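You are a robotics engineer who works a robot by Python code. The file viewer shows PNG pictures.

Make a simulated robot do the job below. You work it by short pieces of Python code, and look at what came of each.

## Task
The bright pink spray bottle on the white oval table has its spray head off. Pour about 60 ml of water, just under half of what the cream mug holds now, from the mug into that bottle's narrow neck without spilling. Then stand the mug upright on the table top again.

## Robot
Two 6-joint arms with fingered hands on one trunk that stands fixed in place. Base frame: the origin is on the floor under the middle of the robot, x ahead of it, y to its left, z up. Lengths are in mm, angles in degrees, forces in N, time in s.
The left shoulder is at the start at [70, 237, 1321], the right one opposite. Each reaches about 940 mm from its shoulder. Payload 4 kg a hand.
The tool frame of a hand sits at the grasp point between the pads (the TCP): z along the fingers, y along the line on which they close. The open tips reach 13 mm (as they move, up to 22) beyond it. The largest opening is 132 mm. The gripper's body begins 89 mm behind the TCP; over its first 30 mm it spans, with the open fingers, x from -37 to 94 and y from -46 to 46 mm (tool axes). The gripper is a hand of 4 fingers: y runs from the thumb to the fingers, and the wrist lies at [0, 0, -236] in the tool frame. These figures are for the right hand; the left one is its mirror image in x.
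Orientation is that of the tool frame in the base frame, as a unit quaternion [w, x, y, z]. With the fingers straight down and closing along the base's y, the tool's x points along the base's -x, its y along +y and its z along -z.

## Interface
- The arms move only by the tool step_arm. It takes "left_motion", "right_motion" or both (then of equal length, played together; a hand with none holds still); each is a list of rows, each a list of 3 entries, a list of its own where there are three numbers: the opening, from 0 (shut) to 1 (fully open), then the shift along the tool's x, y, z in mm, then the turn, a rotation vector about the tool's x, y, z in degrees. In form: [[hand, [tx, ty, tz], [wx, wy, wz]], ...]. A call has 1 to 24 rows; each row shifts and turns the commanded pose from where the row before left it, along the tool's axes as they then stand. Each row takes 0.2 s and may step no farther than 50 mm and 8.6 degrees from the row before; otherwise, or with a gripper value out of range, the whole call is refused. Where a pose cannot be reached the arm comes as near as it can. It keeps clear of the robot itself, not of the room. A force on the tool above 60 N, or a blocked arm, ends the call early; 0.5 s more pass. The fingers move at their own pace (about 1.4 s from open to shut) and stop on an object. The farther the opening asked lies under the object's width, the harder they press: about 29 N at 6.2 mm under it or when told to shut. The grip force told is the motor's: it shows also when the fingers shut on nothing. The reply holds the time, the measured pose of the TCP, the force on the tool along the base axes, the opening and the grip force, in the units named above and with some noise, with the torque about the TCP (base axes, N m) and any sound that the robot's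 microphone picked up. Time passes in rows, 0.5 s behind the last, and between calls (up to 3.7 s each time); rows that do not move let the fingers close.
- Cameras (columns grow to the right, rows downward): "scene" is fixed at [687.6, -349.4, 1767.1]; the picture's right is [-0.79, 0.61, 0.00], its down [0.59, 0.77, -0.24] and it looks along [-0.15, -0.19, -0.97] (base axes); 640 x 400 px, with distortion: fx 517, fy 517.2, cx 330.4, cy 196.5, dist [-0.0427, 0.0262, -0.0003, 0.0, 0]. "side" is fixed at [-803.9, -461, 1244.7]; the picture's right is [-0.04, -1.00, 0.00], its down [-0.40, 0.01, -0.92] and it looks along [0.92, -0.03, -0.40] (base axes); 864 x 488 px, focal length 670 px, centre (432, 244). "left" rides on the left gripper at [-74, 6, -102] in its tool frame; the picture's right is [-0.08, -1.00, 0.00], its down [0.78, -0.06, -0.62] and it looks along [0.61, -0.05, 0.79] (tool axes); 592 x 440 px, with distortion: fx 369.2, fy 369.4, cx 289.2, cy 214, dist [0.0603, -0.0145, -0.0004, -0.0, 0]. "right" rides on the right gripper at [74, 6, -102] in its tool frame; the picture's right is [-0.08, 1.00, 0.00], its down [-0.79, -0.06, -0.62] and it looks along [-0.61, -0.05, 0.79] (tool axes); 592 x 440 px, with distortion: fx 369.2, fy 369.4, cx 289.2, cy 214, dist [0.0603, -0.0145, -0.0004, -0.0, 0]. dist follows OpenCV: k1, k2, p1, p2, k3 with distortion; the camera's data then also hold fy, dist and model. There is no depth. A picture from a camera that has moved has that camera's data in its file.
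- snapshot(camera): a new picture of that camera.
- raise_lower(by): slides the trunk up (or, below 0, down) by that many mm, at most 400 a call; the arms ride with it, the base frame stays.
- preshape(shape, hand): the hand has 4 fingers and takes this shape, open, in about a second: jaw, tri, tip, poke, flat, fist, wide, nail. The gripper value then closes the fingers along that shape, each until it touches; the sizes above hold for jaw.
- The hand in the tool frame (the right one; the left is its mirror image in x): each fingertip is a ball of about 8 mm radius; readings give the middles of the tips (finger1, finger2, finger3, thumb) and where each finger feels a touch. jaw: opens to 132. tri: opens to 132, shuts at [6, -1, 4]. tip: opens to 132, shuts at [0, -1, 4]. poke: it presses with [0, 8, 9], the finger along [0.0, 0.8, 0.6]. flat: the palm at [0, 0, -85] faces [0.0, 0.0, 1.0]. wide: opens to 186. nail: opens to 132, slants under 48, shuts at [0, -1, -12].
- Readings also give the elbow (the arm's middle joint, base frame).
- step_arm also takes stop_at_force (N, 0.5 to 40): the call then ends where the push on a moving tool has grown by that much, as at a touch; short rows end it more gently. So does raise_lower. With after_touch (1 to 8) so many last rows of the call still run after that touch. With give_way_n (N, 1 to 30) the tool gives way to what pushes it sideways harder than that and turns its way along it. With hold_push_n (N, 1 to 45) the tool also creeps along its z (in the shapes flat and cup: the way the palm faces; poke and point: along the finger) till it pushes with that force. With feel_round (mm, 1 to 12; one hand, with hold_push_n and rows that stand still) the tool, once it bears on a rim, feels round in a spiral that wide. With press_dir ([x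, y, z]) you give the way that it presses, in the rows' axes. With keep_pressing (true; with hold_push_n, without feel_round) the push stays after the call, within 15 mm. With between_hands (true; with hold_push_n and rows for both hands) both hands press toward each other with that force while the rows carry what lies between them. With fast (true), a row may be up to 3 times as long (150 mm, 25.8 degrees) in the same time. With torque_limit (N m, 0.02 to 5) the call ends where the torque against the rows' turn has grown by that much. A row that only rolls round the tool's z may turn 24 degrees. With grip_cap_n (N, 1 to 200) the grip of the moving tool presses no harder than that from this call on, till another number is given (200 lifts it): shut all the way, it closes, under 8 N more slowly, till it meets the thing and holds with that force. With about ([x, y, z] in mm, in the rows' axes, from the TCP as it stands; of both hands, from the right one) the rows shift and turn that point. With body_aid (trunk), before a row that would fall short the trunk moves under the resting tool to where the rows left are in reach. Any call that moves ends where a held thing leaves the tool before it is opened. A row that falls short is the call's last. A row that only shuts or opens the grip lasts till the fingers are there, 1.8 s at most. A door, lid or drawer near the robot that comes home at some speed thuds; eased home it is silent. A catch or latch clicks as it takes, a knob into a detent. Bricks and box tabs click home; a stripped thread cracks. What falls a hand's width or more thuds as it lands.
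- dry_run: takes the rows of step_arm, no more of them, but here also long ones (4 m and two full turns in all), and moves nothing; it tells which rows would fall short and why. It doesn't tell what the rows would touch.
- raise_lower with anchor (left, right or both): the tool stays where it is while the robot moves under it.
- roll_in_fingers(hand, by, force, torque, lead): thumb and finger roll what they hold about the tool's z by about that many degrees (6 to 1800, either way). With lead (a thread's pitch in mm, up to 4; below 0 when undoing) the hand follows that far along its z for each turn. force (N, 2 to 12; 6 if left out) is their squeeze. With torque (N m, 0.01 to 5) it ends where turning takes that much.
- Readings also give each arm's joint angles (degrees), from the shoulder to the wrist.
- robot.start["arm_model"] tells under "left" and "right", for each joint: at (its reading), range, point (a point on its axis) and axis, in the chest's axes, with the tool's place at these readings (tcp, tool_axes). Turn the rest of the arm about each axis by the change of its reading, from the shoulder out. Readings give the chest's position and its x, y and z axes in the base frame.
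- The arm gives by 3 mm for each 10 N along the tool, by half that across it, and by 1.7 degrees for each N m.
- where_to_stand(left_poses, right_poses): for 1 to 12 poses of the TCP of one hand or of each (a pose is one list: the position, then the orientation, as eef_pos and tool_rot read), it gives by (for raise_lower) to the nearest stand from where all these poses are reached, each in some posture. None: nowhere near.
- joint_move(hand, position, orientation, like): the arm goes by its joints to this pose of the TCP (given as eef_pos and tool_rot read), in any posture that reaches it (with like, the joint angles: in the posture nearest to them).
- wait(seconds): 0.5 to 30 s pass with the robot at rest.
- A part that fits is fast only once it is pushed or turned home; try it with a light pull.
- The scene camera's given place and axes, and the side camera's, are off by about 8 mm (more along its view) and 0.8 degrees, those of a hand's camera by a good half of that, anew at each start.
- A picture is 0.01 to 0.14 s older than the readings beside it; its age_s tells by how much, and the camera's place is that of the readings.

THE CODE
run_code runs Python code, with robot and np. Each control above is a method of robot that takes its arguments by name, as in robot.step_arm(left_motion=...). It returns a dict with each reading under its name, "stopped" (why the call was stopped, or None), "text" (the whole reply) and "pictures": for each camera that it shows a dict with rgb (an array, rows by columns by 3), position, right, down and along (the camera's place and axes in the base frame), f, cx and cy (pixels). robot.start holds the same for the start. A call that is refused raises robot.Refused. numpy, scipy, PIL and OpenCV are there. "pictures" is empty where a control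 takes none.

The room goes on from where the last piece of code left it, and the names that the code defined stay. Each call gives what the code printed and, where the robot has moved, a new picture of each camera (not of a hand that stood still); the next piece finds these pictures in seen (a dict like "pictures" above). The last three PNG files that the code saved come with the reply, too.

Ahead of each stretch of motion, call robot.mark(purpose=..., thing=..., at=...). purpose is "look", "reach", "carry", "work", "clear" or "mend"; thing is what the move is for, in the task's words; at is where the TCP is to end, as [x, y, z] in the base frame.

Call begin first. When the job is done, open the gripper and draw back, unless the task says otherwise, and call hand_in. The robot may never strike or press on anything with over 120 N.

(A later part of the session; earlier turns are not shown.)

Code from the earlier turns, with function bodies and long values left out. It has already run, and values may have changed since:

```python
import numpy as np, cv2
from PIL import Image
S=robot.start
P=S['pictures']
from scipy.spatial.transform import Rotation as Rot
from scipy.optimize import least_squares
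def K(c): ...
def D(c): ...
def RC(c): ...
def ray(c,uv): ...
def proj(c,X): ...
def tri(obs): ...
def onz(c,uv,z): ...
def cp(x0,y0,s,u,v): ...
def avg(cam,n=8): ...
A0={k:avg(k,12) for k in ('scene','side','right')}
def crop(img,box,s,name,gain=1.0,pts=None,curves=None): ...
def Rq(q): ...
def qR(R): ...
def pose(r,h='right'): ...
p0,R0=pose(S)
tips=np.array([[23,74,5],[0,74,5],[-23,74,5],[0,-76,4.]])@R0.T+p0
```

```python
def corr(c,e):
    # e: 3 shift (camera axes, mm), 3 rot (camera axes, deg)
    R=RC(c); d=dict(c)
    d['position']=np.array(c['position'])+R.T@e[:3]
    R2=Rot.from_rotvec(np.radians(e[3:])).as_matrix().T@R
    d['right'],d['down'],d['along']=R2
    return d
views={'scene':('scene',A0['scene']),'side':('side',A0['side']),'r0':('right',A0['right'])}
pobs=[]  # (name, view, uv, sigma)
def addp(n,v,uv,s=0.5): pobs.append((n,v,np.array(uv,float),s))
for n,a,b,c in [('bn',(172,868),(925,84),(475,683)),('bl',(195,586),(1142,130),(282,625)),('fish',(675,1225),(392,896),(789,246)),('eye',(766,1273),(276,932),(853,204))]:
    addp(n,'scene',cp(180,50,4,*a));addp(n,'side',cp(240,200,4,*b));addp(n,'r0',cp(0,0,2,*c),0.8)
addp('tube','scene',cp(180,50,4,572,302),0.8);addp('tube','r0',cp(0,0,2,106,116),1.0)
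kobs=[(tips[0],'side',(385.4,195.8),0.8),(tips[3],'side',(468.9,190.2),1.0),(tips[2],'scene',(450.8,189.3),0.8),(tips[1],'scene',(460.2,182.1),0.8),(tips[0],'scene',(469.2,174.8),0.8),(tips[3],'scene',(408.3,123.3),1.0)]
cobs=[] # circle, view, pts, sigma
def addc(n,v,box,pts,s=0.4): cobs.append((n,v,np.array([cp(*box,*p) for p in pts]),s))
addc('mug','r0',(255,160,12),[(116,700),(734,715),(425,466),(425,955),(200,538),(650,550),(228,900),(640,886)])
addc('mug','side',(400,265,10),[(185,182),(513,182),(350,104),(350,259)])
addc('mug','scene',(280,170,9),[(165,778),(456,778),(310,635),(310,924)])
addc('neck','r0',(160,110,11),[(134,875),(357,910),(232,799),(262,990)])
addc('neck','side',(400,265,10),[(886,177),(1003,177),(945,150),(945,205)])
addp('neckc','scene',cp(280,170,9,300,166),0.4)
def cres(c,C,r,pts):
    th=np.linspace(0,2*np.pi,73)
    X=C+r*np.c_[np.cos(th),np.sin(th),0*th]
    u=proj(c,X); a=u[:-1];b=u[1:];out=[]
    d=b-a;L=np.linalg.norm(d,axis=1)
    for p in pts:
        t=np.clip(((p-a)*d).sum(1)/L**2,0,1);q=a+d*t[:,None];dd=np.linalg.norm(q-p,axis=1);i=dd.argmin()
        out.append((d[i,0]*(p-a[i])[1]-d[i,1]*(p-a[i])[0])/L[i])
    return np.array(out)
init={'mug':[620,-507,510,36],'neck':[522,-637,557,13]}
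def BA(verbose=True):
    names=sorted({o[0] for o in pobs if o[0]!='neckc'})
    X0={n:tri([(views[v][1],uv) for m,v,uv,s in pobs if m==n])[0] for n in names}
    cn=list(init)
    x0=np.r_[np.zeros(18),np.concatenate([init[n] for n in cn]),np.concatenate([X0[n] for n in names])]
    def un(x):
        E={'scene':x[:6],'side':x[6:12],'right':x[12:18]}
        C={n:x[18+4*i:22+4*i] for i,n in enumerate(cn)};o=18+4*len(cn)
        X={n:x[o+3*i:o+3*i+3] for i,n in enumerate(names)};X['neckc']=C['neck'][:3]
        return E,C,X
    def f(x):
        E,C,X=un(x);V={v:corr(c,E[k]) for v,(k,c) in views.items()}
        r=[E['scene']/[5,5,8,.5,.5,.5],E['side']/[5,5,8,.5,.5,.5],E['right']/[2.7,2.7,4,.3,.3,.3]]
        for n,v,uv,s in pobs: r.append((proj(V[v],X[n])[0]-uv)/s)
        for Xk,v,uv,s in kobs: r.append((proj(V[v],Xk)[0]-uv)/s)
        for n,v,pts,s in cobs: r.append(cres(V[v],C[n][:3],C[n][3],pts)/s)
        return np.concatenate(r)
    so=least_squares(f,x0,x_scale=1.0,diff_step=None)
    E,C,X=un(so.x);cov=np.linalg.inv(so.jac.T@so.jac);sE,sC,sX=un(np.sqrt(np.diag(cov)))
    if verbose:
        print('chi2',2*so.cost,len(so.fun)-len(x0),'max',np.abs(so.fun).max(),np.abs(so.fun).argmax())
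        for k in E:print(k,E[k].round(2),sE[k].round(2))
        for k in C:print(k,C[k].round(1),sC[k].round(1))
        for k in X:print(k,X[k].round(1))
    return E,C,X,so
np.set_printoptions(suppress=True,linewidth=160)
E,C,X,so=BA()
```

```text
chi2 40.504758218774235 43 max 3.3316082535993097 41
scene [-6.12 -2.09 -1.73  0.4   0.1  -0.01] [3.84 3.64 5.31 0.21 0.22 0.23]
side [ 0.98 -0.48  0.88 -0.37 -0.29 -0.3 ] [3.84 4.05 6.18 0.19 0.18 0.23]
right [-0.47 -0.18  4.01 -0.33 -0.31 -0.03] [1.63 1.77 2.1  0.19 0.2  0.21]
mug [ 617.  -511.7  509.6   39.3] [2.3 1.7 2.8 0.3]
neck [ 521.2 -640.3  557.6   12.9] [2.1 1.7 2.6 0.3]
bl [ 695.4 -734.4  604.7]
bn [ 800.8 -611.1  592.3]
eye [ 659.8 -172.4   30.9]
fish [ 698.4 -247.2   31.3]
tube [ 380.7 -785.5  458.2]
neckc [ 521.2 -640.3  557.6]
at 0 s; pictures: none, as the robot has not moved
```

```python
def VV(): return {v:corr(c,E[k]) for v,(k,c) in views.items()}
V=VV()
def circ(Cn,r,n=73):
    th=np.linspace(0,2*np.pi,n);return np.array(Cn)+r*np.c_[np.cos(th),np.sin(th),0*th]
m=C['mug'];nk=C['neck']
cur=lambda c:[proj(c,circ([m[0],m[1],z],r)) for z,r in ((m[2],m[3]),(420,36),(455,36.5))]+[proj(c,circ([nk[0],nk[1],z],r)) for z,r in ((nk[2],nk[3]),(420,27),(470,44))]
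crop(A0['right']['rgb'],(255,160,345,250),12,'c.png',1.2,curves=cur(V['r0']))
crop(A0['side']['rgb'],(400,265,520,355),10,'b.png',1.5,curves=cur(V['side']))
crop(A0['scene']['rgb'],(280,170,350,300),9,'a.png',1.5,curves=cur(V['scene']))
h=onz(V['scene'],[cp(280,170,9,290,1133),cp(280,170,9,303,950)],487);print(h,np.degrees(np.arctan2(*(h-m[:3])[:,[1,0]].T)),np.linalg.norm((h-m[:3])[:,:2],axis=1))
print('edge',onz(V['scene'],[cp(180,50,4,*p) for p in [(688,300),(660,560),(630,800),(612,910),(596,970),(550,1050),(480,1112),(300,1163)]],420))
print('blue',onz(V['scene'],[cp(180,50,4,325,630),cp(180,50,4,295,908),cp(180,50,4,337,515)],475))
print('wall',onz(V['scene'],[(360,111),(400,117),(520,122),(630,128)],0))
```

```text
[[ 678.46824717 -441.68747213  487.        ]
 [ 645.67186025 -478.86050902  487.        ]] [48.71364423 48.8665565 ] [93.14502785 43.57276989]
edge [[ 305.29490383 -751.83760053  420.        ]
 [ 436.96450067 -616.02298819  420.        ]
 [ 553.28898595 -499.86784558  420.        ]
 [ 606.65451821 -450.42317421  420.        ]
 [ 638.36766478 -426.38835469  420.        ]
 [ 692.46979034 -404.45287783  420.        ]
 [ 751.01119882 -401.01859305  420.        ]
 [ 859.83403125 -445.40614318  420.        ]]
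blue [[ 646.36811725 -700.57659562  475.        ]
 [ 765.42062599 -568.1691613   475.        ]
 [ 595.06229761 -758.1533594   475.        ]]
wall [[ 127.17615071 -898.85919867    0.        ]
 [  25.37708871 -790.19234728    0.        ]
 [-314.07251088 -504.09232729    0.        ]
 [-624.72752431 -235.66734344   -0.        ]]
at 0 s; pictures: c.png, b.png, a.png
```

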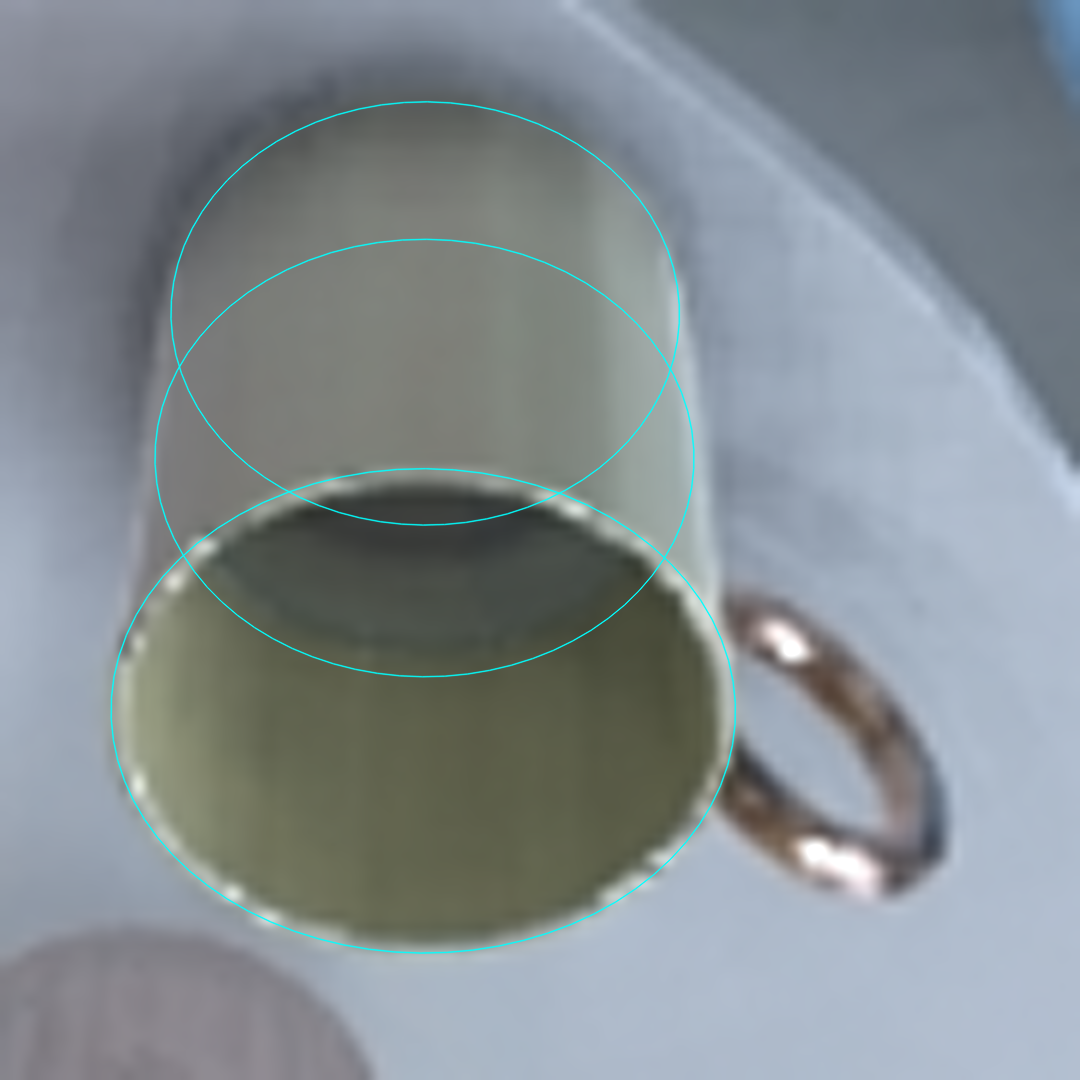

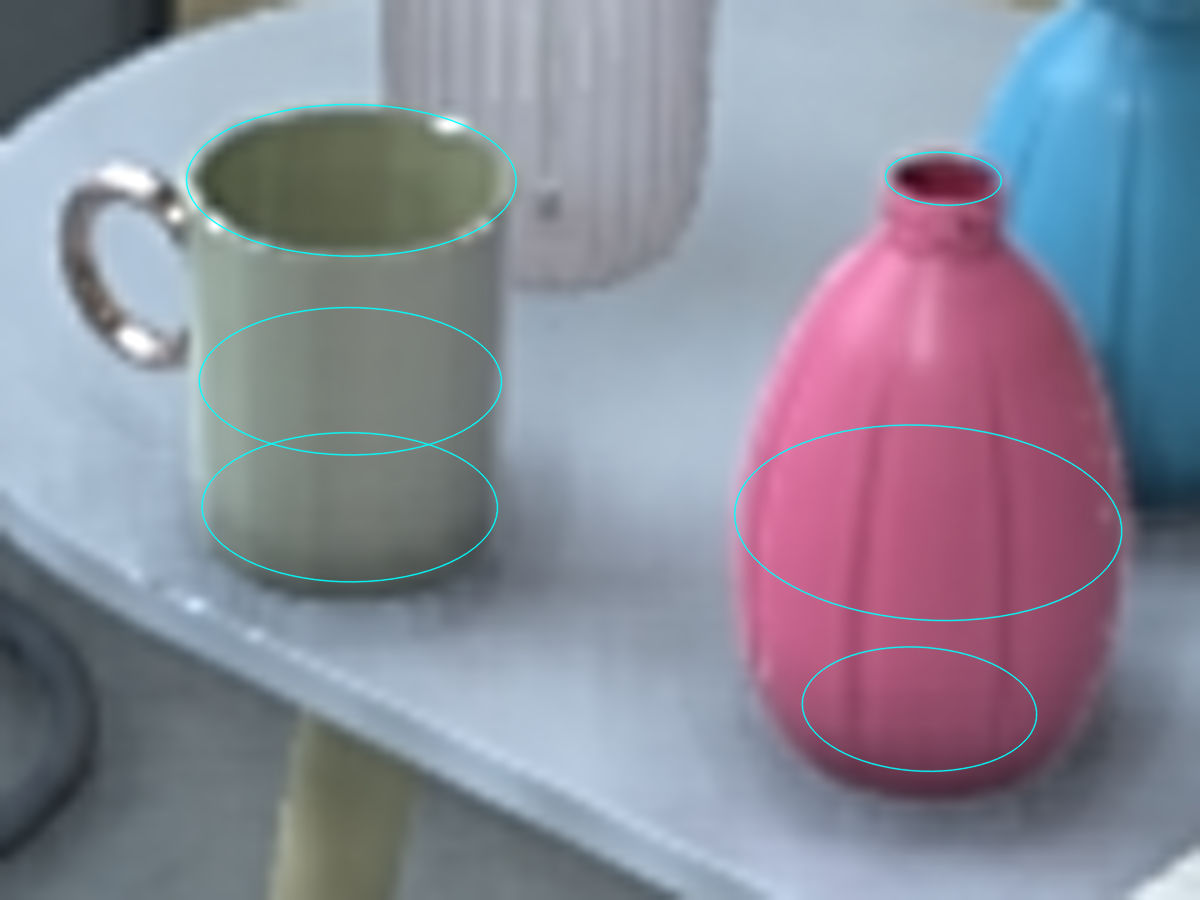

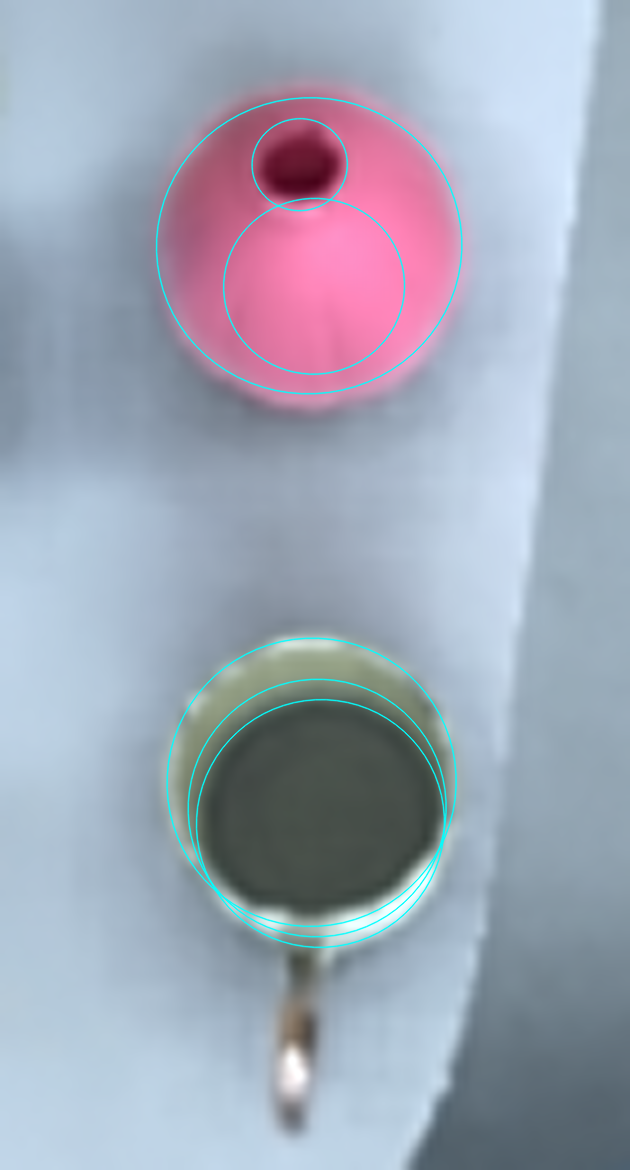

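```python
AM=S['arm_model']['right']
at=np.array(AM['at']);PT=np.array(AM['point']);AX=np.array(AM['axis']);RG=np.array(AM['range'])
T0=np.array(AM['tool_axes']).T
def FK(q,chest):
    R=np.eye(3);t=np.zeros(3);pts=[]
    for i in range(7):
        pts.append(R@PT[i]+t+chest)
        if i==2: continue
        Ri=Rot.from_rotvec(AX[i]/np.linalg.norm(AX[i])*np.radians(q[i]-at[i])).as_matrix()
        t=t+R@(PT[i]-Ri@PT[i]);R=R@Ri
    return R@np.array(AM['tcp'])+t+chest,R@T0,np.array(pts)
idx=[0,1,3,4,5,6]
def IK(p,R,chest,q0):
    def f(x):
        q=np.zeros(7);q[idx]=x;pp,RR,_=FK(q,chest)
        return np.r_[pp-p,300*Rot.from_matrix(RR@R.T).as_rotvec()]
    x0=np.clip(np.array(q0,float)[idx],RG[idx,0]+.01,RG[idx,1]-.01)
    s=least_squares(f,x0,bounds=(RG[idx,0],RG[idx,1]));q=np.zeros(7);q[idx]=s.x
    return q,np.linalg.norm(s.fun)
def allIK(p,R,chest,n=25):
    rng=np.random.default_rng(0);out=[]
    for i in range(n):
        q,e=IK(p,R,chest,rng.uniform(RG[:,0],RG[:,1]))
        if e<1 and not any(np.abs(q-o).max()<2 for o in out): out.append(q)
    return out
def Rtool(yaw,pitch,roll=0):
    # camera on top; pitch = degrees below level
    B=np.array([[0,0,1],[0,-1,0],[1,0,0.]]).T
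    return Rot.from_euler('ZYX',[yaw,pitch,roll],degrees=True).as_matrix()@B
print(Rtool(0,0))
wn=np.array([0.657,0.754,0]);wd=-585
def show(name,p,R,cz):
    ch=np.array([0,0,cz])
    for q in allIK(p,R,ch):
        pts=FK(q,ch)[2];print(name,cz,q.round(0),'elbow',pts[3].round(0),'wall',round(pts[3]@wn-wd),'wrist',pts[5].round(0))
Rg=Rtool(-5,3);pg=np.array([617,-511.7,472])-12*Rg[:,2]
lipT=np.array([37,0,51.])
for cz in (1000,920,840):
    show('grasp',pg,Rg,cz)
    for yaw in (-45,-70,-90):
        for pit in (45,72):
            R=Rtool(yaw,pit);show(f'pour {yaw} {pit}',np.array([521,-640,570])-R@lipT,R,cz)
```

```text
[[ 0.  0.  1.]
 [ 0. -1.  0.]
 [ 1.  0.  0.]]
grasp 1000 [  0.  26.   0.  56.   6.  29. 111.] elbow [ 104. -394.  679.] wall 356 wrist [ 370. -490.  485.]
pour -45 45 1000 [-22.  62.   0. 110.  12. -62. 169.] elbow [  36. -554.  835.] wall 191 wrist [ 359. -478.  747.]
pour -45 45 1000 [ -60.  118.    0.  110.   12.  -50. -126.] elbow [ 229. -554. 1055.] wall 318 wrist [ 359. -478.  747.]
pour -45 72 1000 [  -4.   66.    0.   97. -129.   78.  -37.] elbow [  91. -563.  850.] wall 220 wrist [ 433. -552.  832.]
pour -45 72 1000 [-46. 114.   0.  97.  80. -34. 166.] elbow [ 198. -563. 1081.] wall 291 wrist [ 433. -552.  832.]
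pour -45 72 1000 [ -46.  115.    0.   97. -100.   34.  -14.] elbow [ 198. -563. 1081.] wall 291 wrist [ 433. -552.  832.]
pour -45 72 1000 [ -4.  65.   0.  97.  51. -78. 143.] elbow [  91. -563.  850.] wall 220 wrist [ 433. -552.  832.]
pour -70 45 1000 [  0.  36.   0. 102.  -7. -88. 164.] elbow [ 102. -449.  712.] wall 313 wrist [ 443. -424.  747.]
pour -70 72 1000 [  10.   51.    0.   93. -146.   96.  -20.] elbow [ 139. -513.  781.] wall 290 wrist [ 479. -523.  832.]
pour -70 72 1000 [ -55.  129.    0.   93.   93.  -33. -168.] elbow [ 273. -513. 1107.] wall 378 wrist [ 479. -523.  832.]
pour -70 72 1000 [-55. 129.   0.  93. -87.  33.  12.] elbow [ 273. -513. 1107.] wall 378 wrist [ 479. -523.  832.]
pour -70 72 1000 [ 10.  51.   0.  93.  34. -96. 160.] elbow [ 139. -513.  781.] wall 290 wrist [ 479. -523.  832.]
pour -90 45 1000 [ 15.  26.   0.  88. 160.  99. -10.] elbow [ 182. -393.  696.] wall 409 wrist [ 521. -411.  747.]
pour -90 45 1000 [ 15.  26.   0.  88. -20. -99. 170.] elbow [ 182. -393.  696.] wall 409 wrist [ 521. -411.  747.]
pour -90 72 1000 [  19.   42.    0.   85. -157.  104.   -8.] elbow [ 188. -477.  760.] wall 349 wrist [ 521. -516.  832.]
pour -90 72 1000 [-60. 138.   0.  85. -69.  36.  21.] elbow [ 316. -477. 1104.] wall 433 wrist [ 521. -516.  832.]
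pour -90 72 1000 [  19.   42.    0.   85.   23. -104.  172.] elbow [ 188. -477.  760.] wall 349 wrist [ 521. -516.  832.]
pour -90 72 1000 [ -60.  138.    0.   85.  111.  -36. -159.] elbow [ 316. -477. 1104.] wall 433 wrist [ 521. -516.  832.]
grasp 920 [-8. 33.  0. 77. 26. 16. 98.] elbow [  59. -432.  618.] wall 298 wrist [ 370. -490.  485.]
grasp 920 [  -8.   33.    0.   77. -154.  -16.  -82.] elbow [  59. -432.  618.] wall 298 wrist [ 370. -490.  485.]
pour -45 72 920 [  -7.   82.    0.  102. -114.   75.  -30.] elbow [  95. -592.  870.] wall 201 wrist [ 433. -552.  832.]
pour -45 72 920 [-20.  97.   0. 102.  75. -60. 155.] elbow [ 115. -592.  953.] wall 214 wrist [ 433. -552.  832.]
pour -45 72 920 [ -20.   98.    0.  102. -104.   60.  -25.] elbow [ 115. -592.  954.] wall 214 wrist [ 433. -552.  832.]
pour -45 72 920 [ -7.  82.   0. 102.  66. -75. 150.] elbow [  95. -592.  870.] wall 201 wrist [ 433. -552.  832.]
pour -70 45 920 [ -53.  136.    0.  110. -129.   56.   59.] elbow [ 294. -486. 1050.] wall 412 wrist [ 443. -424.  747.]
pour -70 45 920 [  3.  44.   0. 110.   1. -99. 164.] elbow [ 115. -486.  665.] wall 294 wrist [ 443. -424.  747.]
pour -70 45 920 [ -53.  136.    0.  110.   51.  -56. -121.] elbow [ 294. -486. 1050.] wall 412 wrist [ 443. -424.  747.]
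pour -70 72 920 [  14.   57.    0.   98. -139.  104.  -18.] elbow [ 149. -537.  738.] wall 278 wrist [ 479. -523.  832.]
pour -70 72 920 [-39. 123.   0.  98. -87.  46.   6.] elbow [ 217. -536. 1053.] wall 323 wrist [ 479. -523.  832.]
pour -70 72 920 [  14.   57.    0.   98.   41. -104.  162.] elbow [ 149. -536.  738.] wall 278 wrist [ 479. -523.  832.]
pour -90 45 920 [  18.   30.    0.   96.  -17. -109.  165.] elbow [ 197. -414.  634.] wall 402 wrist [ 521. -411.  747.]
pour -90 45 920 [ 18.  30.   0.  96. 163. 109. -15.] elbow [ 197. -414.  634.] wall 402 wrist [ 521. -411.  747.]
pour -90 72 920 [  25.   46.    0.   90. -154.  114.   -8.] elbow [ 202. -495.  708.] wall 345 wrist [ 521. -516.  832.]
pour -90 72 920 [-47. 134.   0.  90. -72.  46.  19.] elbow [ 273. -495. 1067.] wall 391 wrist [ 521. -516.  832.]
pour -90 72 920 [  25.   46.    0.   90.   26. -114.  172.] elbow [ 202. -495.  707.] wall 345 wrist [ 521. -516.  832.]
pour -90 72 920 [ -47.  134.    0.   90.  108.  -46. -161.] elbow [ 272. -495. 1067.] wall 391 wrist [ 521. -516.  832.]
grasp 840 [-13.  42.   0.  92.  80.  11.  53.] elbow [  39. -479.  576.] wall 250 wrist [ 370. -490.  485.]
grasp 840 [ -13.   42.    0.   92. -100.  -11. -127.] elbow [  39. -479.  576.] wall 250 wrist [ 370. -490.  485.]
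pour -70 45 840 [ -37.  129.    0.  115. -124.   63.   44.] elbow [ 230. -516. 1000.] wall 347 wrist [ 443. -424.  747.]
pour -70 45 840 [   9.   51.    0.  115.   10. -108.  163.] elbow [ 136. -516.  624.] wall 285 wrist [ 443. -424.  747.]
pour -70 45 840 [ -37.  129.    0.  115.   56.  -63. -136.] elbow [ 230. -516. 1000.] wall 347 wrist [ 443. -424.  747.]
pour -70 72 840 [-25. 120.   0. 100. -85.  59.   0.] elbow [ 175. -546.  990.] wall 288 wrist [ 479. -523.  832.]
pour -70 72 840 [  23.   60.    0.  100. -135.  113.  -19.] elbow [ 169. -546.  686.] wall 284 wrist [ 479. -523.  832.]
pour -70 72 840 [  23.   60.    0.  100.   45. -113.  161.] elbow [ 169. -546.  686.] wall 284 wrist [ 479. -523.  832.]
pour -90 72 840 [-35. 132.   0.  92. -71.  56.  15.] elbow [ 234. -502. 1019.] wall 360 wrist [ 521. -516.  832.]
pour -90 72 840 [ -35.  132.    0.   92.  109.  -56. -165.] elbow [ 234. -502. 1019.] wall 360 wrist [ 521. -516.  832.]
at 0 s; pictures: none, as the robot has not moved
```

```python
def trace(path,q0):
    q=np.array(q0,float);Q=[];er=0
    for p,R,cz in path:
        q,e=IK(p,R,np.array([0,0,cz]),q);Q.append(q);er=max(er,e)
    Q=np.array(Q);mg=np.minimum(Q-RG[:,0],RG[:,1]-Q)[:,idx].min(0)
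    return Q,er,mg
for czg in (780,720,660):
    sols=allIK(pg,Rg,np.array([0,0,czg]),40)
    for q in sols:
        pts=FK(q,np.array([0,0,czg]))[2];print('GRASP',czg,q.round(0),pts[3].round(0),round(pts[3]@wn-wd))
        for up in (160,260):
          for yaw in (-30,-60,-85):
            cz=czg+up
            path=[(pg+[0,0,up*t],Rg,czg+up*t) for t in (0,1)]
            Re=Rtool(yaw,45);pe=np.array([521,-640,580])-Re@lipT
            for t in np.linspace(0,1,9)[1:]: path.append(((pg+[0,0,up])*(1-t)+pe*t,Rtool(-5+(yaw+5)*t,3+42*t),cz))
            for pit in (55,65,76):
                R=Rtool(yaw,pit);path.append((np.array([521,-640,570])-R@lipT,R,cz))
            Q,er,mg=trace(path,q)
            print('   up',up,'yaw',yaw,'err',round(er,1),'min|q6|',np.abs(Q[:,5]).min().round(0),'margin',mg.round(0),'end',Q[-1].round(0))
```

```text
GRASP 780 [ -17.   52.    0.  101.  -63.  -15. -155.] [  37. -520.  561.] 217
   up 160 yaw -30 err 108.2 min|q6| 15.0 margin [ 19.  27.  30. 101.  67.   0.] end [ -47.  120.    0.  106.   56.  -37. -172.]
   up 160 yaw -60 err 38.2 min|q6| 15.0 margin [26. 27. 24. 82. 39.  0.] end [ -40.  120.    0.  102.   82.  -44. -172.]
   up 160 yaw -85 err 82.1 min|q6| 15.0 margin [ 39.  75.  23. 101.  15.   0.] end [   6.   65.    0.  102.   51.  -97. -172.]
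   up 260 yaw -30 err 59.2 min|q6| 15.0 margin [  5.  26.  36. 101.  78.   0.] end [ -61.  121.    0.   96.   53.  -19. -172.]
   up 260 yaw -60 err 63.1 min|q6| 15.0 margin [ 4. 17. 29. 77. 49.  0.] end [ -60.  128.    0.   93.   87.  -26. -172.]
   up 260 yaw -85 err 99.7 min|q6| 15.0 margin [ 39.  59.  28. 101.  24.   0.] end [   0.   56.    0.   98.   40.  -89. -172.]
GRASP 780 [-17.  52.   0. 101. 117.  15.  25.] [  37. -520.  561.] 217
   up 160 yaw -30 err 111.6 min|q6| 15.0 margin [ 9. 41. 31.  0. 51. 29.] end [-16.  90.   0.  97.  79. -64. 130.]
   up 160 yaw -60 err 158.3 min|q6| 15.0 margin [ 46.  48.  28.   0.   0. 125.] end [ 29.  25.   0.  88. 164. 115. -47.]
   up 160 yaw -85 err 129.8 min|q6| 15.0 margin [ 49.  48.  31.   0.   0. 145.] end [ 36.  25.   0.  77. 164. 115. -26.]
   up 260 yaw -30 err 62.5 min|q6| 3.0 margin [ 0. 30. 36.  0. 68. 38.] end [-54. 117.   0.  90. 101. -24. 134.]
   up 260 yaw -60 err 154.6 min|q6| 15.0 margin [ 47.  46.  34.   0.  14. 134.] end [ 19.  23.   0.  83. 164. 101. -38.]
   up 260 yaw -85 err 128.9 min|q6| 15.0 margin [ 49.  45.  36.   0.  12. 147.] end [ 28.  22.   0.  72. 164. 103. -18.]
GRASP 720 [ -21.   66.    0.  109.  -50.  -24. -156.] [  47. -564.  573.] 190
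   up 160 yaw -30 err 133.8 min|q6| 24.0 margin [ 28.  26.  26. 104.  59.   0.] end [ -38.  121.    0.  111.   60.  -46. -172.]
   up 160 yaw -60 err 53.1 min|q6| 24.0 margin [36. 29. 21. 82. 34.  0.] end [ -30.  118.    0.  106.   82.  -53. -172.]
   up 160 yaw -85 err 73.1 min|q6| 24.0 margin [ 41.  68.  20. 108.  10.   0.] end [  11.   69.    0.  104.   56. -102. -172.]
   up 260 yaw -30 err 89.2 min|q6| 24.0 margin [ 13.  27.  30. 110.  71.   0.] end [ -53.  120.    0.  102.   54.  -30. -172.]
   up 260 yaw -60 err 41.4 min|q6| 24.0 margin [18. 25. 24. 81. 42.  0.] end [ -47.  122.    0.   99.   83.  -37. -172.]
   up 260 yaw -85 err 87.1 min|q6| 24.0 margin [ 40.  71.  23. 114.  19.   0.] end [   3.   61.    0.  101.   47.  -94. -172.]
GRASP 720 [-21.  66.   0. 109. 130.  24.  24.] [  47. -564.  573.] 190
   up 160 yaw -30 err 154.5 min|q6| 24.0 margin [13. 43. 27.  0. 41. 34.] end [ -6.  90.   0.  97.  81. -74. 128.]
   up 160 yaw -60 err 162.4 min|q6| 24.0 margin [ 24.  43.  23.   0.   0. 122.] end [ 36.  27.   0.  84. 164. 115. -50.]
   up 160 yaw -85 err 133.1 min|q6| 24.0 margin [ 45.  50.  25.   0.   0. 142.] end [ 45.  27.   0.  69. 164. 115. -30.]
   up 260 yaw -30 err 82.8 min|q6| 24.0 margin [ 5. 40. 30.  0. 67. 26.] end [-36. 105.   0.  94.  90. -42. 133.]
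   up 260 yaw -60 err 157.9 min|q6| 24.0 margin [ 43.  47.  27.   0.   4. 129.] end [ 25.  24.   0.  87. 164. 111. -43.]
   up 260 yaw -85 err 130.3 min|q6| 24.0 margin [ 45.  47.  28.   0.   3. 145.] end [ 32.  24.   0.  77. 164. 112. -23.]
GRASP 720 [ -55.  114.    0.  109.  -50.  -63. -112.] [ 207. -564.  778.] 296
   up 160 yaw -30 err 133.8 min|q6| 43.0 margin [ 11.  26.  26. 104.  52.   0.] end [ -38.  121.    0.  111.   60.  -46. -172.]
   up 160 yaw -60 err 53.1 min|q6| 53.0 margin [11. 29. 22. 82. 49.  0.] end [ -30.  118.    0.  106.   82.  -53. -172.]
   up 160 yaw -85 err 1.6 min|q6| 51.0 margin [11.  1. 25. 54. 43.  0.] end [ -38.  129.    0.   92.  110.  -52. -172.]
   up 260 yaw -30 err 89.2 min|q6| 30.0 margin [ 11.  27.  30. 110.  52.   0.] end [ -53.  120.    0.  102.   54.  -30. -172.]
   up 260 yaw -60 err 29.0 min|q6| 37.0 margin [ 6. 16. 27. 81. 48.  0.] end [ -47.  122.    0.   99.   83.  -37. -172.]
   up 260 yaw -85 err 14.4 min|q6| 38.0 margin [ 1.  0. 28. 51. 41.  2.] end [ -55.  133.    0.   87.  113.  -38. -170.]
at 0 s; pictures: none, as the robot has not moved
```

```python
for cz in (980,1050,1120,1200):
    for yaw in (-20,-35,-50,-65,-80):
        path=[]
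        for pit in (76,65,55,45,35):
            R=Rtool(yaw,pit);path.append((np.array([521,-640,570+max(0,55-pit)*2])-R@lipT,R,cz))
        Q,er,mg=trace(path,[5,45,0,90,30,-80,150])
        el=min(FK(q,np.array([0,0,cz]))[2][3]@wn-wd for q in Q)
        print(cz,yaw,'err',round(er,1),'margin',mg.round(0),'76:',Q[0].round(0),'55:',Q[2].round(0),'35:',Q[-1].round(0),'wall',round(el))
for cz in (880,920,980,1050):
    for pit in (3,10):
        R=Rtool(-5,pit);q,e=IK(pg,R,np.array([0,0,cz]),[0,26,0,56,6,29,111]);print('grasp',cz,pit,q.round(0),round(e,1))
```

```text
980 -20 err 66.2 margin [29. 57. 39. 90. 50.  0.] 76: [-12.  80.   0.  93.  74. -65. 115.] 55: [-35.  90.   0. 101.  46. -33. 150.] 35: [-32.  75.   0. 105.   4. -36. 172.] wall 176
980 -35 err 38.3 margin [ 33.  57.  31. 102.  38.   0.] 76: [ -4.  72.   0.  95.  62. -77. 131.] 55: [-33.  90.   0. 108.  37. -47. 172.] 35: [-26.  67.   0. 113.   2. -58. 172.] wall 182
980 -50 err 6.5 margin [ 47.  79.  29. 112.  28.   0.] 76: [  3.  63.   0.  95.  52. -87. 144.] 55: [-14.  67.   0. 109.  30. -72. 165.] 35: [-19.  57.   0. 115.  -2. -73. 172.] wall 195
980 -65 err 0.0 margin [ 61.  63.  33. 121.  19.   8.] 76: [ 11.  55.   0.  93.  43. -96. 155.] 55: [ -0.  49.   0. 105.  16. -90. 163.] 35: [ -5.  40.   0. 111. -13. -87. 164.] wall 265
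980 -80 err 0.0 margin [ 73.  51.  43. 130.  12.   5.] 76: [  17.   49.    0.   89.   34. -103.  165.] 55: [  11.   38.    0.   98.    4. -101.  166.] 35: [  7.  28.   0. 101. -26. -96. 163.] wall 315
1050 -20 err 30.4 margin [ 26.  66.  44. 104.  45.   0.] 76: [ -6.  64.   0.  87.  60. -70. 108.] 55: [-37.  81.   0.  98.  39. -29. 148.] 35: [-34.  67.   0.  99.  -4. -27. 172.] wall 170
1050 -35 err 12.0 margin [ 37.  80.  38. 112.  39.   0.] 76: [ -2.  60.   0.  89.  52. -76. 125.] 55: [-23.  66.   0. 102.  30. -51. 152.] 35: [-28.  59.   0. 106.  -6. -47. 172.] wall 176
1050 -50 err 0.0 margin [ 48.  69.  37. 120.  32.   4.] 76: [  3.  55.   0.  89.  44. -83. 140.] 55: [-11.  52.   0. 102.  19. -69. 156.] 35: [-18.  46.   0. 107. -11. -64. 168.] wall 225
1050 -65 err 0.0 margin [ 60.  55.  42. 128.  25.   6.] 76: [  9.  49.   0.  87.  36. -90. 152.] 55: [ -1.  41.   0.  98.   8. -83. 161.] 35: [ -6.  32.   0. 102. -20. -77. 166.] wall 286
1050 -80 err 0.0 margin [ 72.  47.  52. 134.  20.   4.] 76: [ 15.  44.   0.  83.  29. -95. 163.] 55: [  9.  33.   0.  90.  -1. -92. 167.] 35: [  6.  24.   0.  92. -30. -87. 168.] wall 328
1120 -20 err 0.0 margin [ 35.  77.  53. 112.  47.   1.] 76: [ -2.  54.   0.  79.  52. -68. 102.] 55: [-21.  57.   0.  88.  40. -36. 120.] 35: [-31.  56.   0.  91. -14. -19. 171.] wall 178
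1120 -35 err 0.0 margin [ 42.  69.  48. 120.  43.   5.] 76: [  0.  50.   0.  81.  44. -72. 119.] 55: [-16.  50.   0.  92.  23. -49. 140.] 35: [-24.  46.   0.  96. -14. -38. 167.] wall 209
1120 -50 err 0.0 margin [ 51.  59.  48. 127.  38.   5.] 76: [  4.  46.   0.  81.  37. -77. 135.] 55: [ -9.  42.   0.  92.  12. -62. 151.] 35: [-15.  36.   0.  96. -19. -54. 167.] wall 261
1120 -65 err 0.0 margin [ 61.  49.  53. 134.  32.   3.] 76: [  9.  42.   0.  78.  30. -83. 148.] 55: [ -0.  34.   0.  88.   2. -73. 159.] 35: [ -5.  26.   0.  91. -27. -67. 169.] wall 313
1120 -80 err 10.3 margin [ 72.  43.  62. 130.  28.   0.] 76: [ 14.  38.   0.  74.  24. -87. 160.] 55: [  9.  28.   0.  80.  -6. -82. 168.] 35: [  6.  20.   0.  81. -34. -79. 172.] wall 350
1200 -20 err 0.0 margin [ 46.  65.  63. 119.  53.  20.] 76: [  4.  44.   0.  65.  45. -62.  93.] 55: [-12.  44.   0.  73.  40. -32. 103.] 35: [-20.  42.   0.  75. -11.  -8. 152.] wall 232
1200 -35 err 0.0 margin [ 49.  58.  64. 127.  50.   7.] 76: [  5.  41.   0.  67.  37. -65. 112.] 55: [-10.  39.   0.  77.  18. -41. 130.] 35: [-17.  35.   0.  80. -24. -27. 165.] wall 261
1200 -50 err 0.0 margin [ 56.  50.  64. 134.  47.   2.] 76: [  7.  38.   0.  67.  30. -68. 128.] 55: [ -4.  33.   0.  77.   5. -52. 147.] 35: [-10.  27.   0.  80. -30. -43. 170.] wall 307
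1200 -65 err 12.8 margin [ 65.  45.  63. 131.  43.   0.] 76: [ 11.  35.   0.  65.  24. -72. 143.] 55: [  3.  28.   0.  73.  -5. -61. 159.] 35: [ -1.  22.   0.  76. -33. -57. 172.] wall 350
1200 -80 err 42.6 margin [ 75.  42.  58. 131.  40.   0.] 76: [ 17.  32.   0.  60.  18. -75. 157.] 55: [ 12.  23.   0.  64. -12. -69. 170.] 35: [  9.  19.   0.  69. -33. -70. 172.] wall 384
grasp 880 3 [-11.  37.   0.  85.  48.  12.  80.] 0.0
grasp 880 10 [-12.  41.   0.  90. 109.   5.  22.] 0.0
grasp 920 3 [-8. 33.  0. 77. 26. 16. 98.] 0.0
grasp 920 10 [-9. 36.  0. 83. 42.  5. 85.] 0.0
grasp 980 3 [ -2.  28.   0.  62.   9.  25. 109.] 0.0
grasp 980 10 [ -5.  30.   0.  69.   7.  14. 114.] 0.0
grasp 1050 3 [ 10.  23.   0.  33.  -1.  42. 113.] 0.0
grasp 1050 10 [  5.  24.   0.  47.  -3.  28. 117.] 0.0
at 0 s; pictures: none, as the robot has not moved
```

```python
CZ=1010;dz=1321.5-CZ
Rg=Rtool(-6,2);pg=np.array([617,-511.7,474])-8*Rg[:,2]
ppre=pg-165*Rg[:,2]
ch0=np.array(S['chest position'])
q1,e=IK(ppre+[0,0,dz],Rg,ch0,[0,26,0,56,6,29,111]);print(q1.round(1),e,ppre)
qs=np.array(S['right_joint angles'])
for t in np.linspace(0,1,9):
    p,R,pts=FK(qs*(1-t)+q1*t,ch0);print(p.round(0),R[:,2].round(2),pts[3].round(0),round(pts[3]@wn-wd))
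Q,er,mg=trace([(ppre+(pg-ppre)*t,Rg,CZ) for t in np.linspace(0,1,5)],q1);print(Q.round(0),er)
Rp=Rtool(-68,70);pp=np.array([521,-640,570])-Rp@lipT
print(robot.where_to_stand(right_poses=[list(map(float,pg))+qR(Rg),list(map(float,pp))+qR(Rp)]))
```

```text
[-26.2  29.8   0.   76.5  30.1  35.7  93.3] 4.42905129025792e-13 [ 445.05252171 -493.62759179  480.03761293]
[ 336. -488.  845.] [-0. -0. -1.] [  74. -593. 1277.] 187
[ 326. -439.  831.] [-0.01  0.3  -0.95] [  50. -587. 1243.] 175
[ 337. -393.  832.] [ 0.1   0.56 -0.82] [  28. -575. 1209.] 170
[ 366. -364.  846.] [ 0.28  0.73 -0.63] [   9. -559. 1175.] 170
[ 401. -359.  862.] [ 0.5   0.77 -0.4 ] [  -7. -538. 1141.] 175
[ 434. -378.  872.] [ 0.72  0.67 -0.2 ] [ -20. -512. 1110.] 185
[ 456. -415.  867.] [ 0.89  0.45 -0.05] [ -30. -483. 1080.] 201
[ 460. -458.  840.] [0.98 0.18 0.01] [ -36. -450. 1053.] 222
[ 445. -494.  792.] [ 0.99 -0.1  -0.03] [ -39. -414. 1029.] 247
[[-26.  30.   0.  77.  30.  36.  93.]
 [-20.  29.   0.  72.  26.  33.  96.]
 [-13.  27.   0.  67.  20.  32. 101.]
 [ -5.  26.   0.  60.  13.  31. 105.]
 [  3.  25.   0.  51.   6.  32. 109.]] 7.369437781704052e-13
{'stopped': None, 'text': 'by: -500.0', 'by': -500.0, 'pictures': {}}
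at 0 s; pictures: scene, side
```

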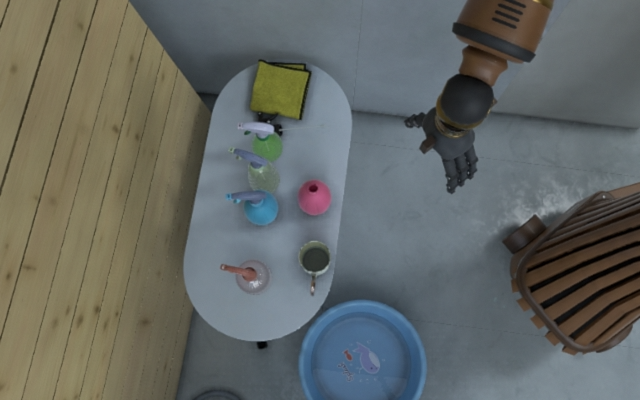

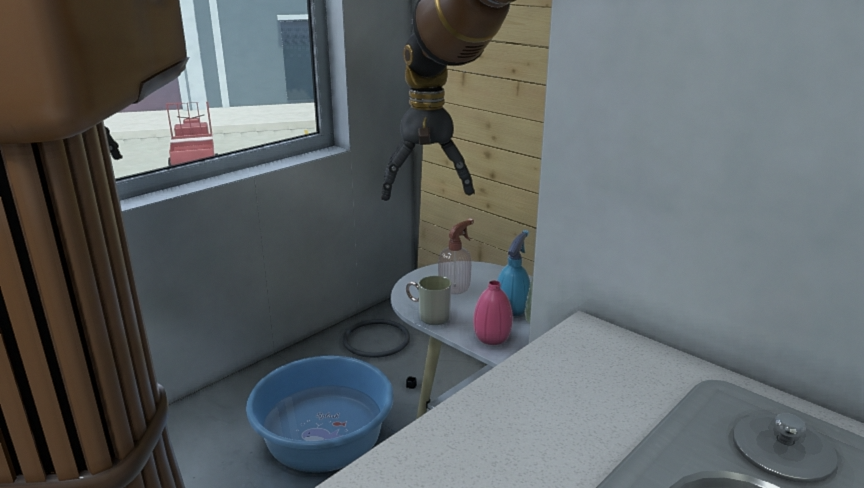

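```python
def PL(p,R): return list(map(float,p))+qR(R)
for nm,p,R in (('grasp',pg,Rg),('pour',pp,Rp),('pre',ppre,Rg)):
    print(nm,[robot.where_to_stand(right_poses=[PL(p+[0,0,d],R)])['by'] for d in (0,250,311,360,420)])
def rows_from(p,R,targets,hand):
    rows=[]
    for i,(pt,Rt) in enumerate(targets):
        h=hand[i] if hasattr(hand,'__len__') else hand
        rows.append([float(h),[float(v) for v in R.T@(pt-p)],[float(v) for v in Rot.from_matrix(R.T@Rt).as_rotvec(degrees=True)]]);p,R=pt,Rt
    return rows
up=np.array([0,0,dz])
T=[FK(qs*(1-t)+q1*t,ch0)[:2] for t in np.linspace(0,1,7)[1:]]+[(pg+up,Rg)]
d=robot.dry_run(right_motion=rows_from(p0,R0,T,1.0));print(d)
```

```text
grasp [-500.0, -200.0, -200.0, -100.0, -100.0]
pour [-300.0, 0.0, 0.0, 0.0, 0.0]
pre [-400.0, -100.0, -100.0, 0.0, 0.0]
{'stopped': None, 'text': 'every row is in reach\nright fingertips at the last pose, as now bent (base frame): [[607.0, -585.0, 809.0], [606.0, -585.0, 786.0], [605.0, -585.0, 763.0], [621.0, -437.0, 786.0]]', 'every row is in reach': '', 'right fingertips at the last pose, as now bent (base frame)': [[607.0, -585.0, 809.0], [606.0, -585.0, 786.0], [605.0, -585.0, 763.0], [621.0, -437.0, 786.0]], 'pictures': {}}
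at 0 s; pictures: scene, side
```

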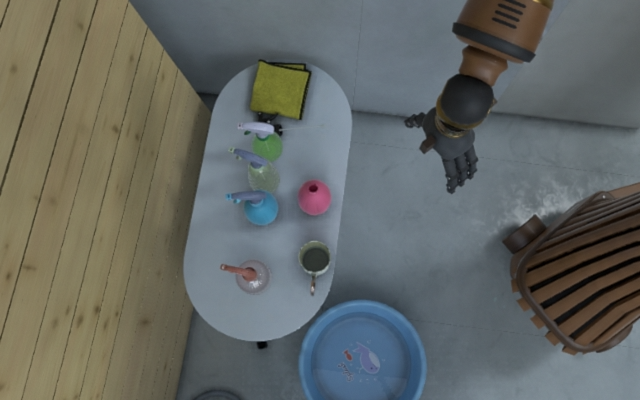

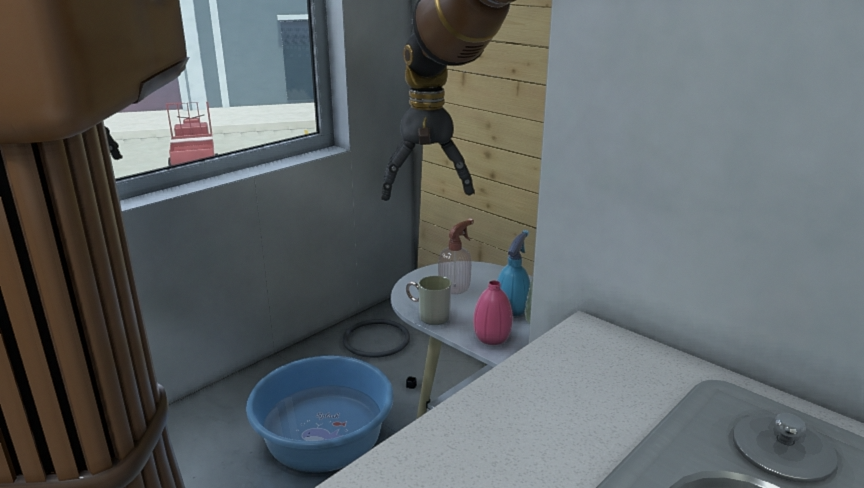

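```python
from scipy.interpolate import CubicSpline,PchipInterpolator
ch=np.array([0.4,0.3,CZ]);YAW=-68
def ypr(R):
    B=np.array([[0,0,1],[0,-1,0],[1,0,0.]]).T
    return Rot.from_matrix(R@B.T).as_euler('ZYX',degrees=True)
def singular_at(p,ch):
    def f(x):
        q=np.array([x[0],x[1],0,x[2],0,0,x[3]]);pp,R,_=FK(q,ch);return np.r_[pp-p,5*ypr(R)[2]]
    s=least_squares(f,[-5,30,80,130]);x=s.x;q=np.array([x[0],x[1],0,x[2],0,0,x[3]]);return q,ypr(FK(q,ch)[1])
for p in ([600,-513,560],[590,-515,580],[575,-518,590],[560,-520,600]):
    print(p,*[a.round(1) for a in singular_at(np.array(p,float),ch)])
Rh=Rtool(YAW,42);dirp=np.array([np.cos(np.radians(YAW)),np.sin(np.radians(YAW)),0])
lipT=np.array([36,0,47.])
ph=np.array([521,-640,558+32])-22*dirp-Rh@lipT;print(ph,IK(ph,Rh,ch,[0,40,0,100,0,-80,160]))
```

```text
[600, -513, 560] [-10.6  38.7   0.   84.8   0.    0.  129.5] [-3.4 14.7  0. ]
[590, -515, 580] [-13.9  43.6   0.   88.6   0.    0.  133.9] [-1. 15.  0.]
[575, -518, 590] [-17.9  49.    0.   91.7   0.    0.  138.7] [ 1.3 16.8 -0. ]
[560, -520, 600] [-22.5  56.    0.   94.7   0.    0.  144.5] [ 4.2 19.9 -0. ]
[ 490.65068169 -564.88280125  594.69592478] (array([ -2.95873967,  34.73459017,   0.        , 106.59942989, -11.16844311, -88.06181683, 163.76480228]), np.float64(2.514537935873536e-13))
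at 0 s; pictures: none, as the robot has not moved
```

```python
def carry_path(pg,yg,ph,yh,ch,n=24):
    ps=pg+[-14,0,92];qsg,ys=singular_at(ps,ch)
    ts=[0,0.13,0.33,0.52,0.76,1]
    W=np.array([np.r_[pg,yg[:2]],np.r_[pg+[-2,0,32],yg[0]+0.7,yg[1]+1.5],np.r_[ps,ys[:2]],np.r_[pg+[-45,-8,132],-17,27],np.r_[ph+[24,18,22],-46,37],np.r_[ph,yh[:2]]])
    sp=CubicSpline(ts,W,bc_type=((2,np.zeros(5)),(2,np.zeros(5))))
    return sp
sp=carry_path(pg,[-6,2],ph,[YAW,42],ch)
tt=np.linspace(0,1,25);path=[(sp(t)[:3],Rtool(*sp(t)[3:]),CZ) for t in tt]
Q,er,mg=trace(path,[3,25,0,51,6,32,109]);print(er,mg)
for t,q in zip(tt,Q):print(sp(t).round(0),q.round(0))
```

```text
2.100191913714989e-11 [ 48.62429343  47.6962123   30.84492977 152.74585193  26.9278771    8.31464212]
[ 609. -511.  474.   -6.    2.] [  3.  25.   0.  51.   6.  32. 109.]
[ 609. -511.  484.   -6.    2.] [  1.  25.   0.  55.   8.  30. 109.]
[ 608. -511.  494.   -6.    3.] [ -0.  26.   0.  59.  10.  27. 108.]
[ 607. -511.  505.   -5.    3.] [ -2.  28.   0.  63.  10.  24. 109.]
[ 606. -511.  517.   -4.    5.] [ -4.  30.   0.  67.  10.  20. 110.]
[ 604. -511.  529.   -3.    7.] [ -6.  32.   0.  72.   9.  16. 114.]
[ 602. -510.  542.   -2.    9.] [ -8.  35.   0.  77.   7.  11. 119.]
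[ 599. -511.  555.   -2.   12.] [-10.  38.   0.  82.   3.   5. 125.]
[ 595. -511.  567.   -2.   15.] [-12.  40.   0.  87.   5.  -1. 126.]
[ 589. -512.  578.   -4.   18.] [-14.  43.   0.  92.  -2.  -7. 136.]
[ 583. -513.  588.   -7.   21.] [-16.  45.   0.  96.  -3. -15. 141.]
[ 576. -515.  596.  -11.   23.] [-17.  47.   0. 101.  -4. -22. 144.]
[ 568. -517.  603.  -15.   26.] [-17.  48.   0. 104.  -4. -30. 147.]
[ 559. -521.  609.  -20.   28.] [-17.  49.   0. 107.  -4. -38. 150.]
[ 550. -525.  613.  -25.   30.] [-17.  49.   0. 110.  -4. -46. 152.]
[ 541. -530.  616.  -30.   32.] [-16.  48.   0. 112.  -4. -53. 154.]
[ 532. -536.  618.  -35.   34.] [-15.  47.   0. 113.  -4. -59. 155.]
[ 524. -541.  618.  -40.   35.] [-13.  45.   0. 113.  -4. -65. 156.]
[ 516. -546.  617.  -45.   37.] [-12.  44.   0. 113.  -5. -70. 157.]
[ 510. -550.  615.  -49.   38.] [-10.  42.   0. 113.  -6. -75. 158.]
[ 505. -554.  612.  -54.   39.] [ -9.  41.   0. 112.  -7. -78. 159.]
[ 500. -557.  608.  -57.   40.] [ -7.  39.   0. 111.  -8. -81. 160.]
[ 497. -560.  604.  -61.   41.] [ -6.  37.   0. 110.  -9. -84. 161.]
[ 494. -562.  600.  -65.   41.] [ -4.  36.   0. 108. -10. -86. 162.]
[ 491. -565.  595.  -68.   42.] [ -3.  35.   0. 107. -11. -88. 164.]
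at 0 s; pictures: none, as the robot has not moved
```

```python
T=[FK(qs*(1-t)+q1*t,ch0)[:2] for t in np.linspace(0,1,5)[1:]]+[(pg+up,Rg)]
T+=[(sp(t)[:3]+up,Rtool(*sp(t)[3:])) for t in (0.12,0.22,0.29,0.37,0.46,0.6,0.8,1)]
for pit in (55,66,78):
    R=Rtool(YAW,pit);T.append((np.array([521,-640,566])-5*dirp-R@lipT+up,R))
T+=[(sp(t)[:3]+up,Rtool(*sp(t)[3:])) for t in (1,0.7,0.46,0.37,0.29,0.2,0)]
print(len(T));d=robot.dry_run(right_motion=rows_from(p0,R0,T,1.0));print(d['text'])
```

```text
23
right hand would fall short: row 21, 22, 23 (row 21: joint 6 at its end (1 is at the shoulder); short by 11.0 mm and 3.0 degrees; another posture of the arm reaches the last pose; with body_aid the robot looks for a place from which the rows are in reach)
right fingertips at the last pose, as now bent (base frame): [[607.0, -585.0, 809.0], [606.0, -585.0, 786.0], [605.0, -585.0, 763.0], [620.0, -437.0, 786.0]]
at 0 s; pictures: scene, side
```

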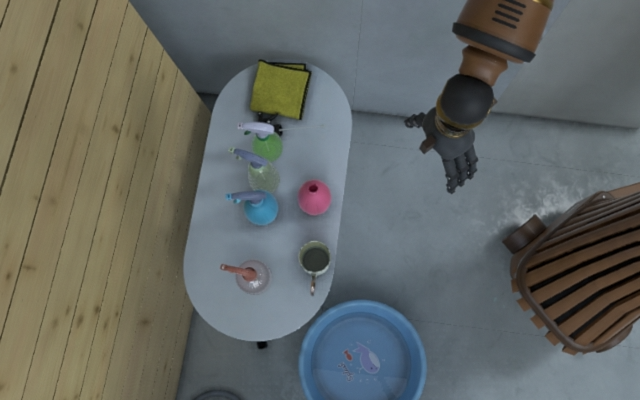

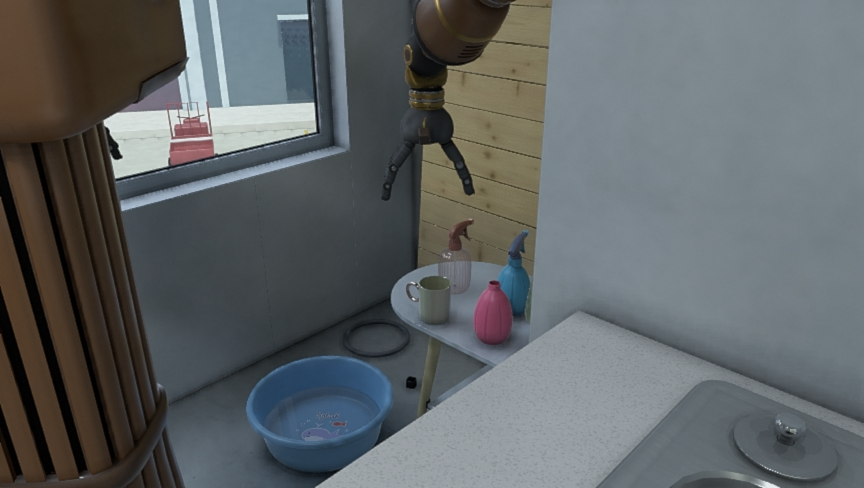

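```python
T0_=[FK(qs*(1-t)+q1*t,ch0)[:2] for t in np.linspace(0,1,4)[1:]]+[(pg+up,Rg)]
T0_+=[(sp(t)[:3]+up,Rtool(*sp(t)[3:])) for t in (0.12,0.22,0.29,0.37,0.46,0.6,0.8,1)]
Rq78=Rtool(YAW,78);Tp=[(np.array([521,-640,566])-5*dirp-Rq78@lipT+up,Rq78)]
print('out',robot.dry_run(right_motion=rows_from(p0,R0,T0_+Tp,1.0))['text'][:60])
for off in (-2,-1,0,1,2,3):
    T=T0_+[(sp(t)[:3]+up,Rtool(sp(t)[3]+(off if 0.1<t<0.55 else 0),sp(t)[4])) for t in (0.7,0.5,0.44,0.4,0.355,0.305,0.26,0.21,0.12,0)]
    print(off,robot.dry_run(right_motion=rows_from(p0,R0,T,1.0))['text'][:130].replace('\n',' '))
```

```text
out every row is in reach
right fingertips at the last pose, as 
-2 right hand would fall short: row 18, 19, 20, 21, 22 (row 18: joint 6 at its end (1 is at the shoulder); short by 4.0 mm and 1.0 de
-1 right hand would fall short: row 18, 19, 20, 21, 22 (row 18: joint 6 at its end (1 is at the shoulder); short by 5.0 mm and 2.0 de
0 every row is in reach right fingertips at the last pose, as now bent (base frame): [[607.0, -585.0, 809.0], [606.0, -585.0, 786.0]
1 right hand would fall short: row 18 (row 18: the arm can't take that pose from this posture; short by 11.0 mm and 3.0 degrees; ano
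2 right hand would fall short: row 18, 19, 20, 21, 22 (row 18: the arm can't take that pose from this posture; short by 13.0 mm and 
3 right hand would fall short: row 17, 18, 19, 20, 21, 22 (row 17: the arm can't take that pose from this posture; short by 3.0 mm a
at 0 s; pictures: scene, side
```

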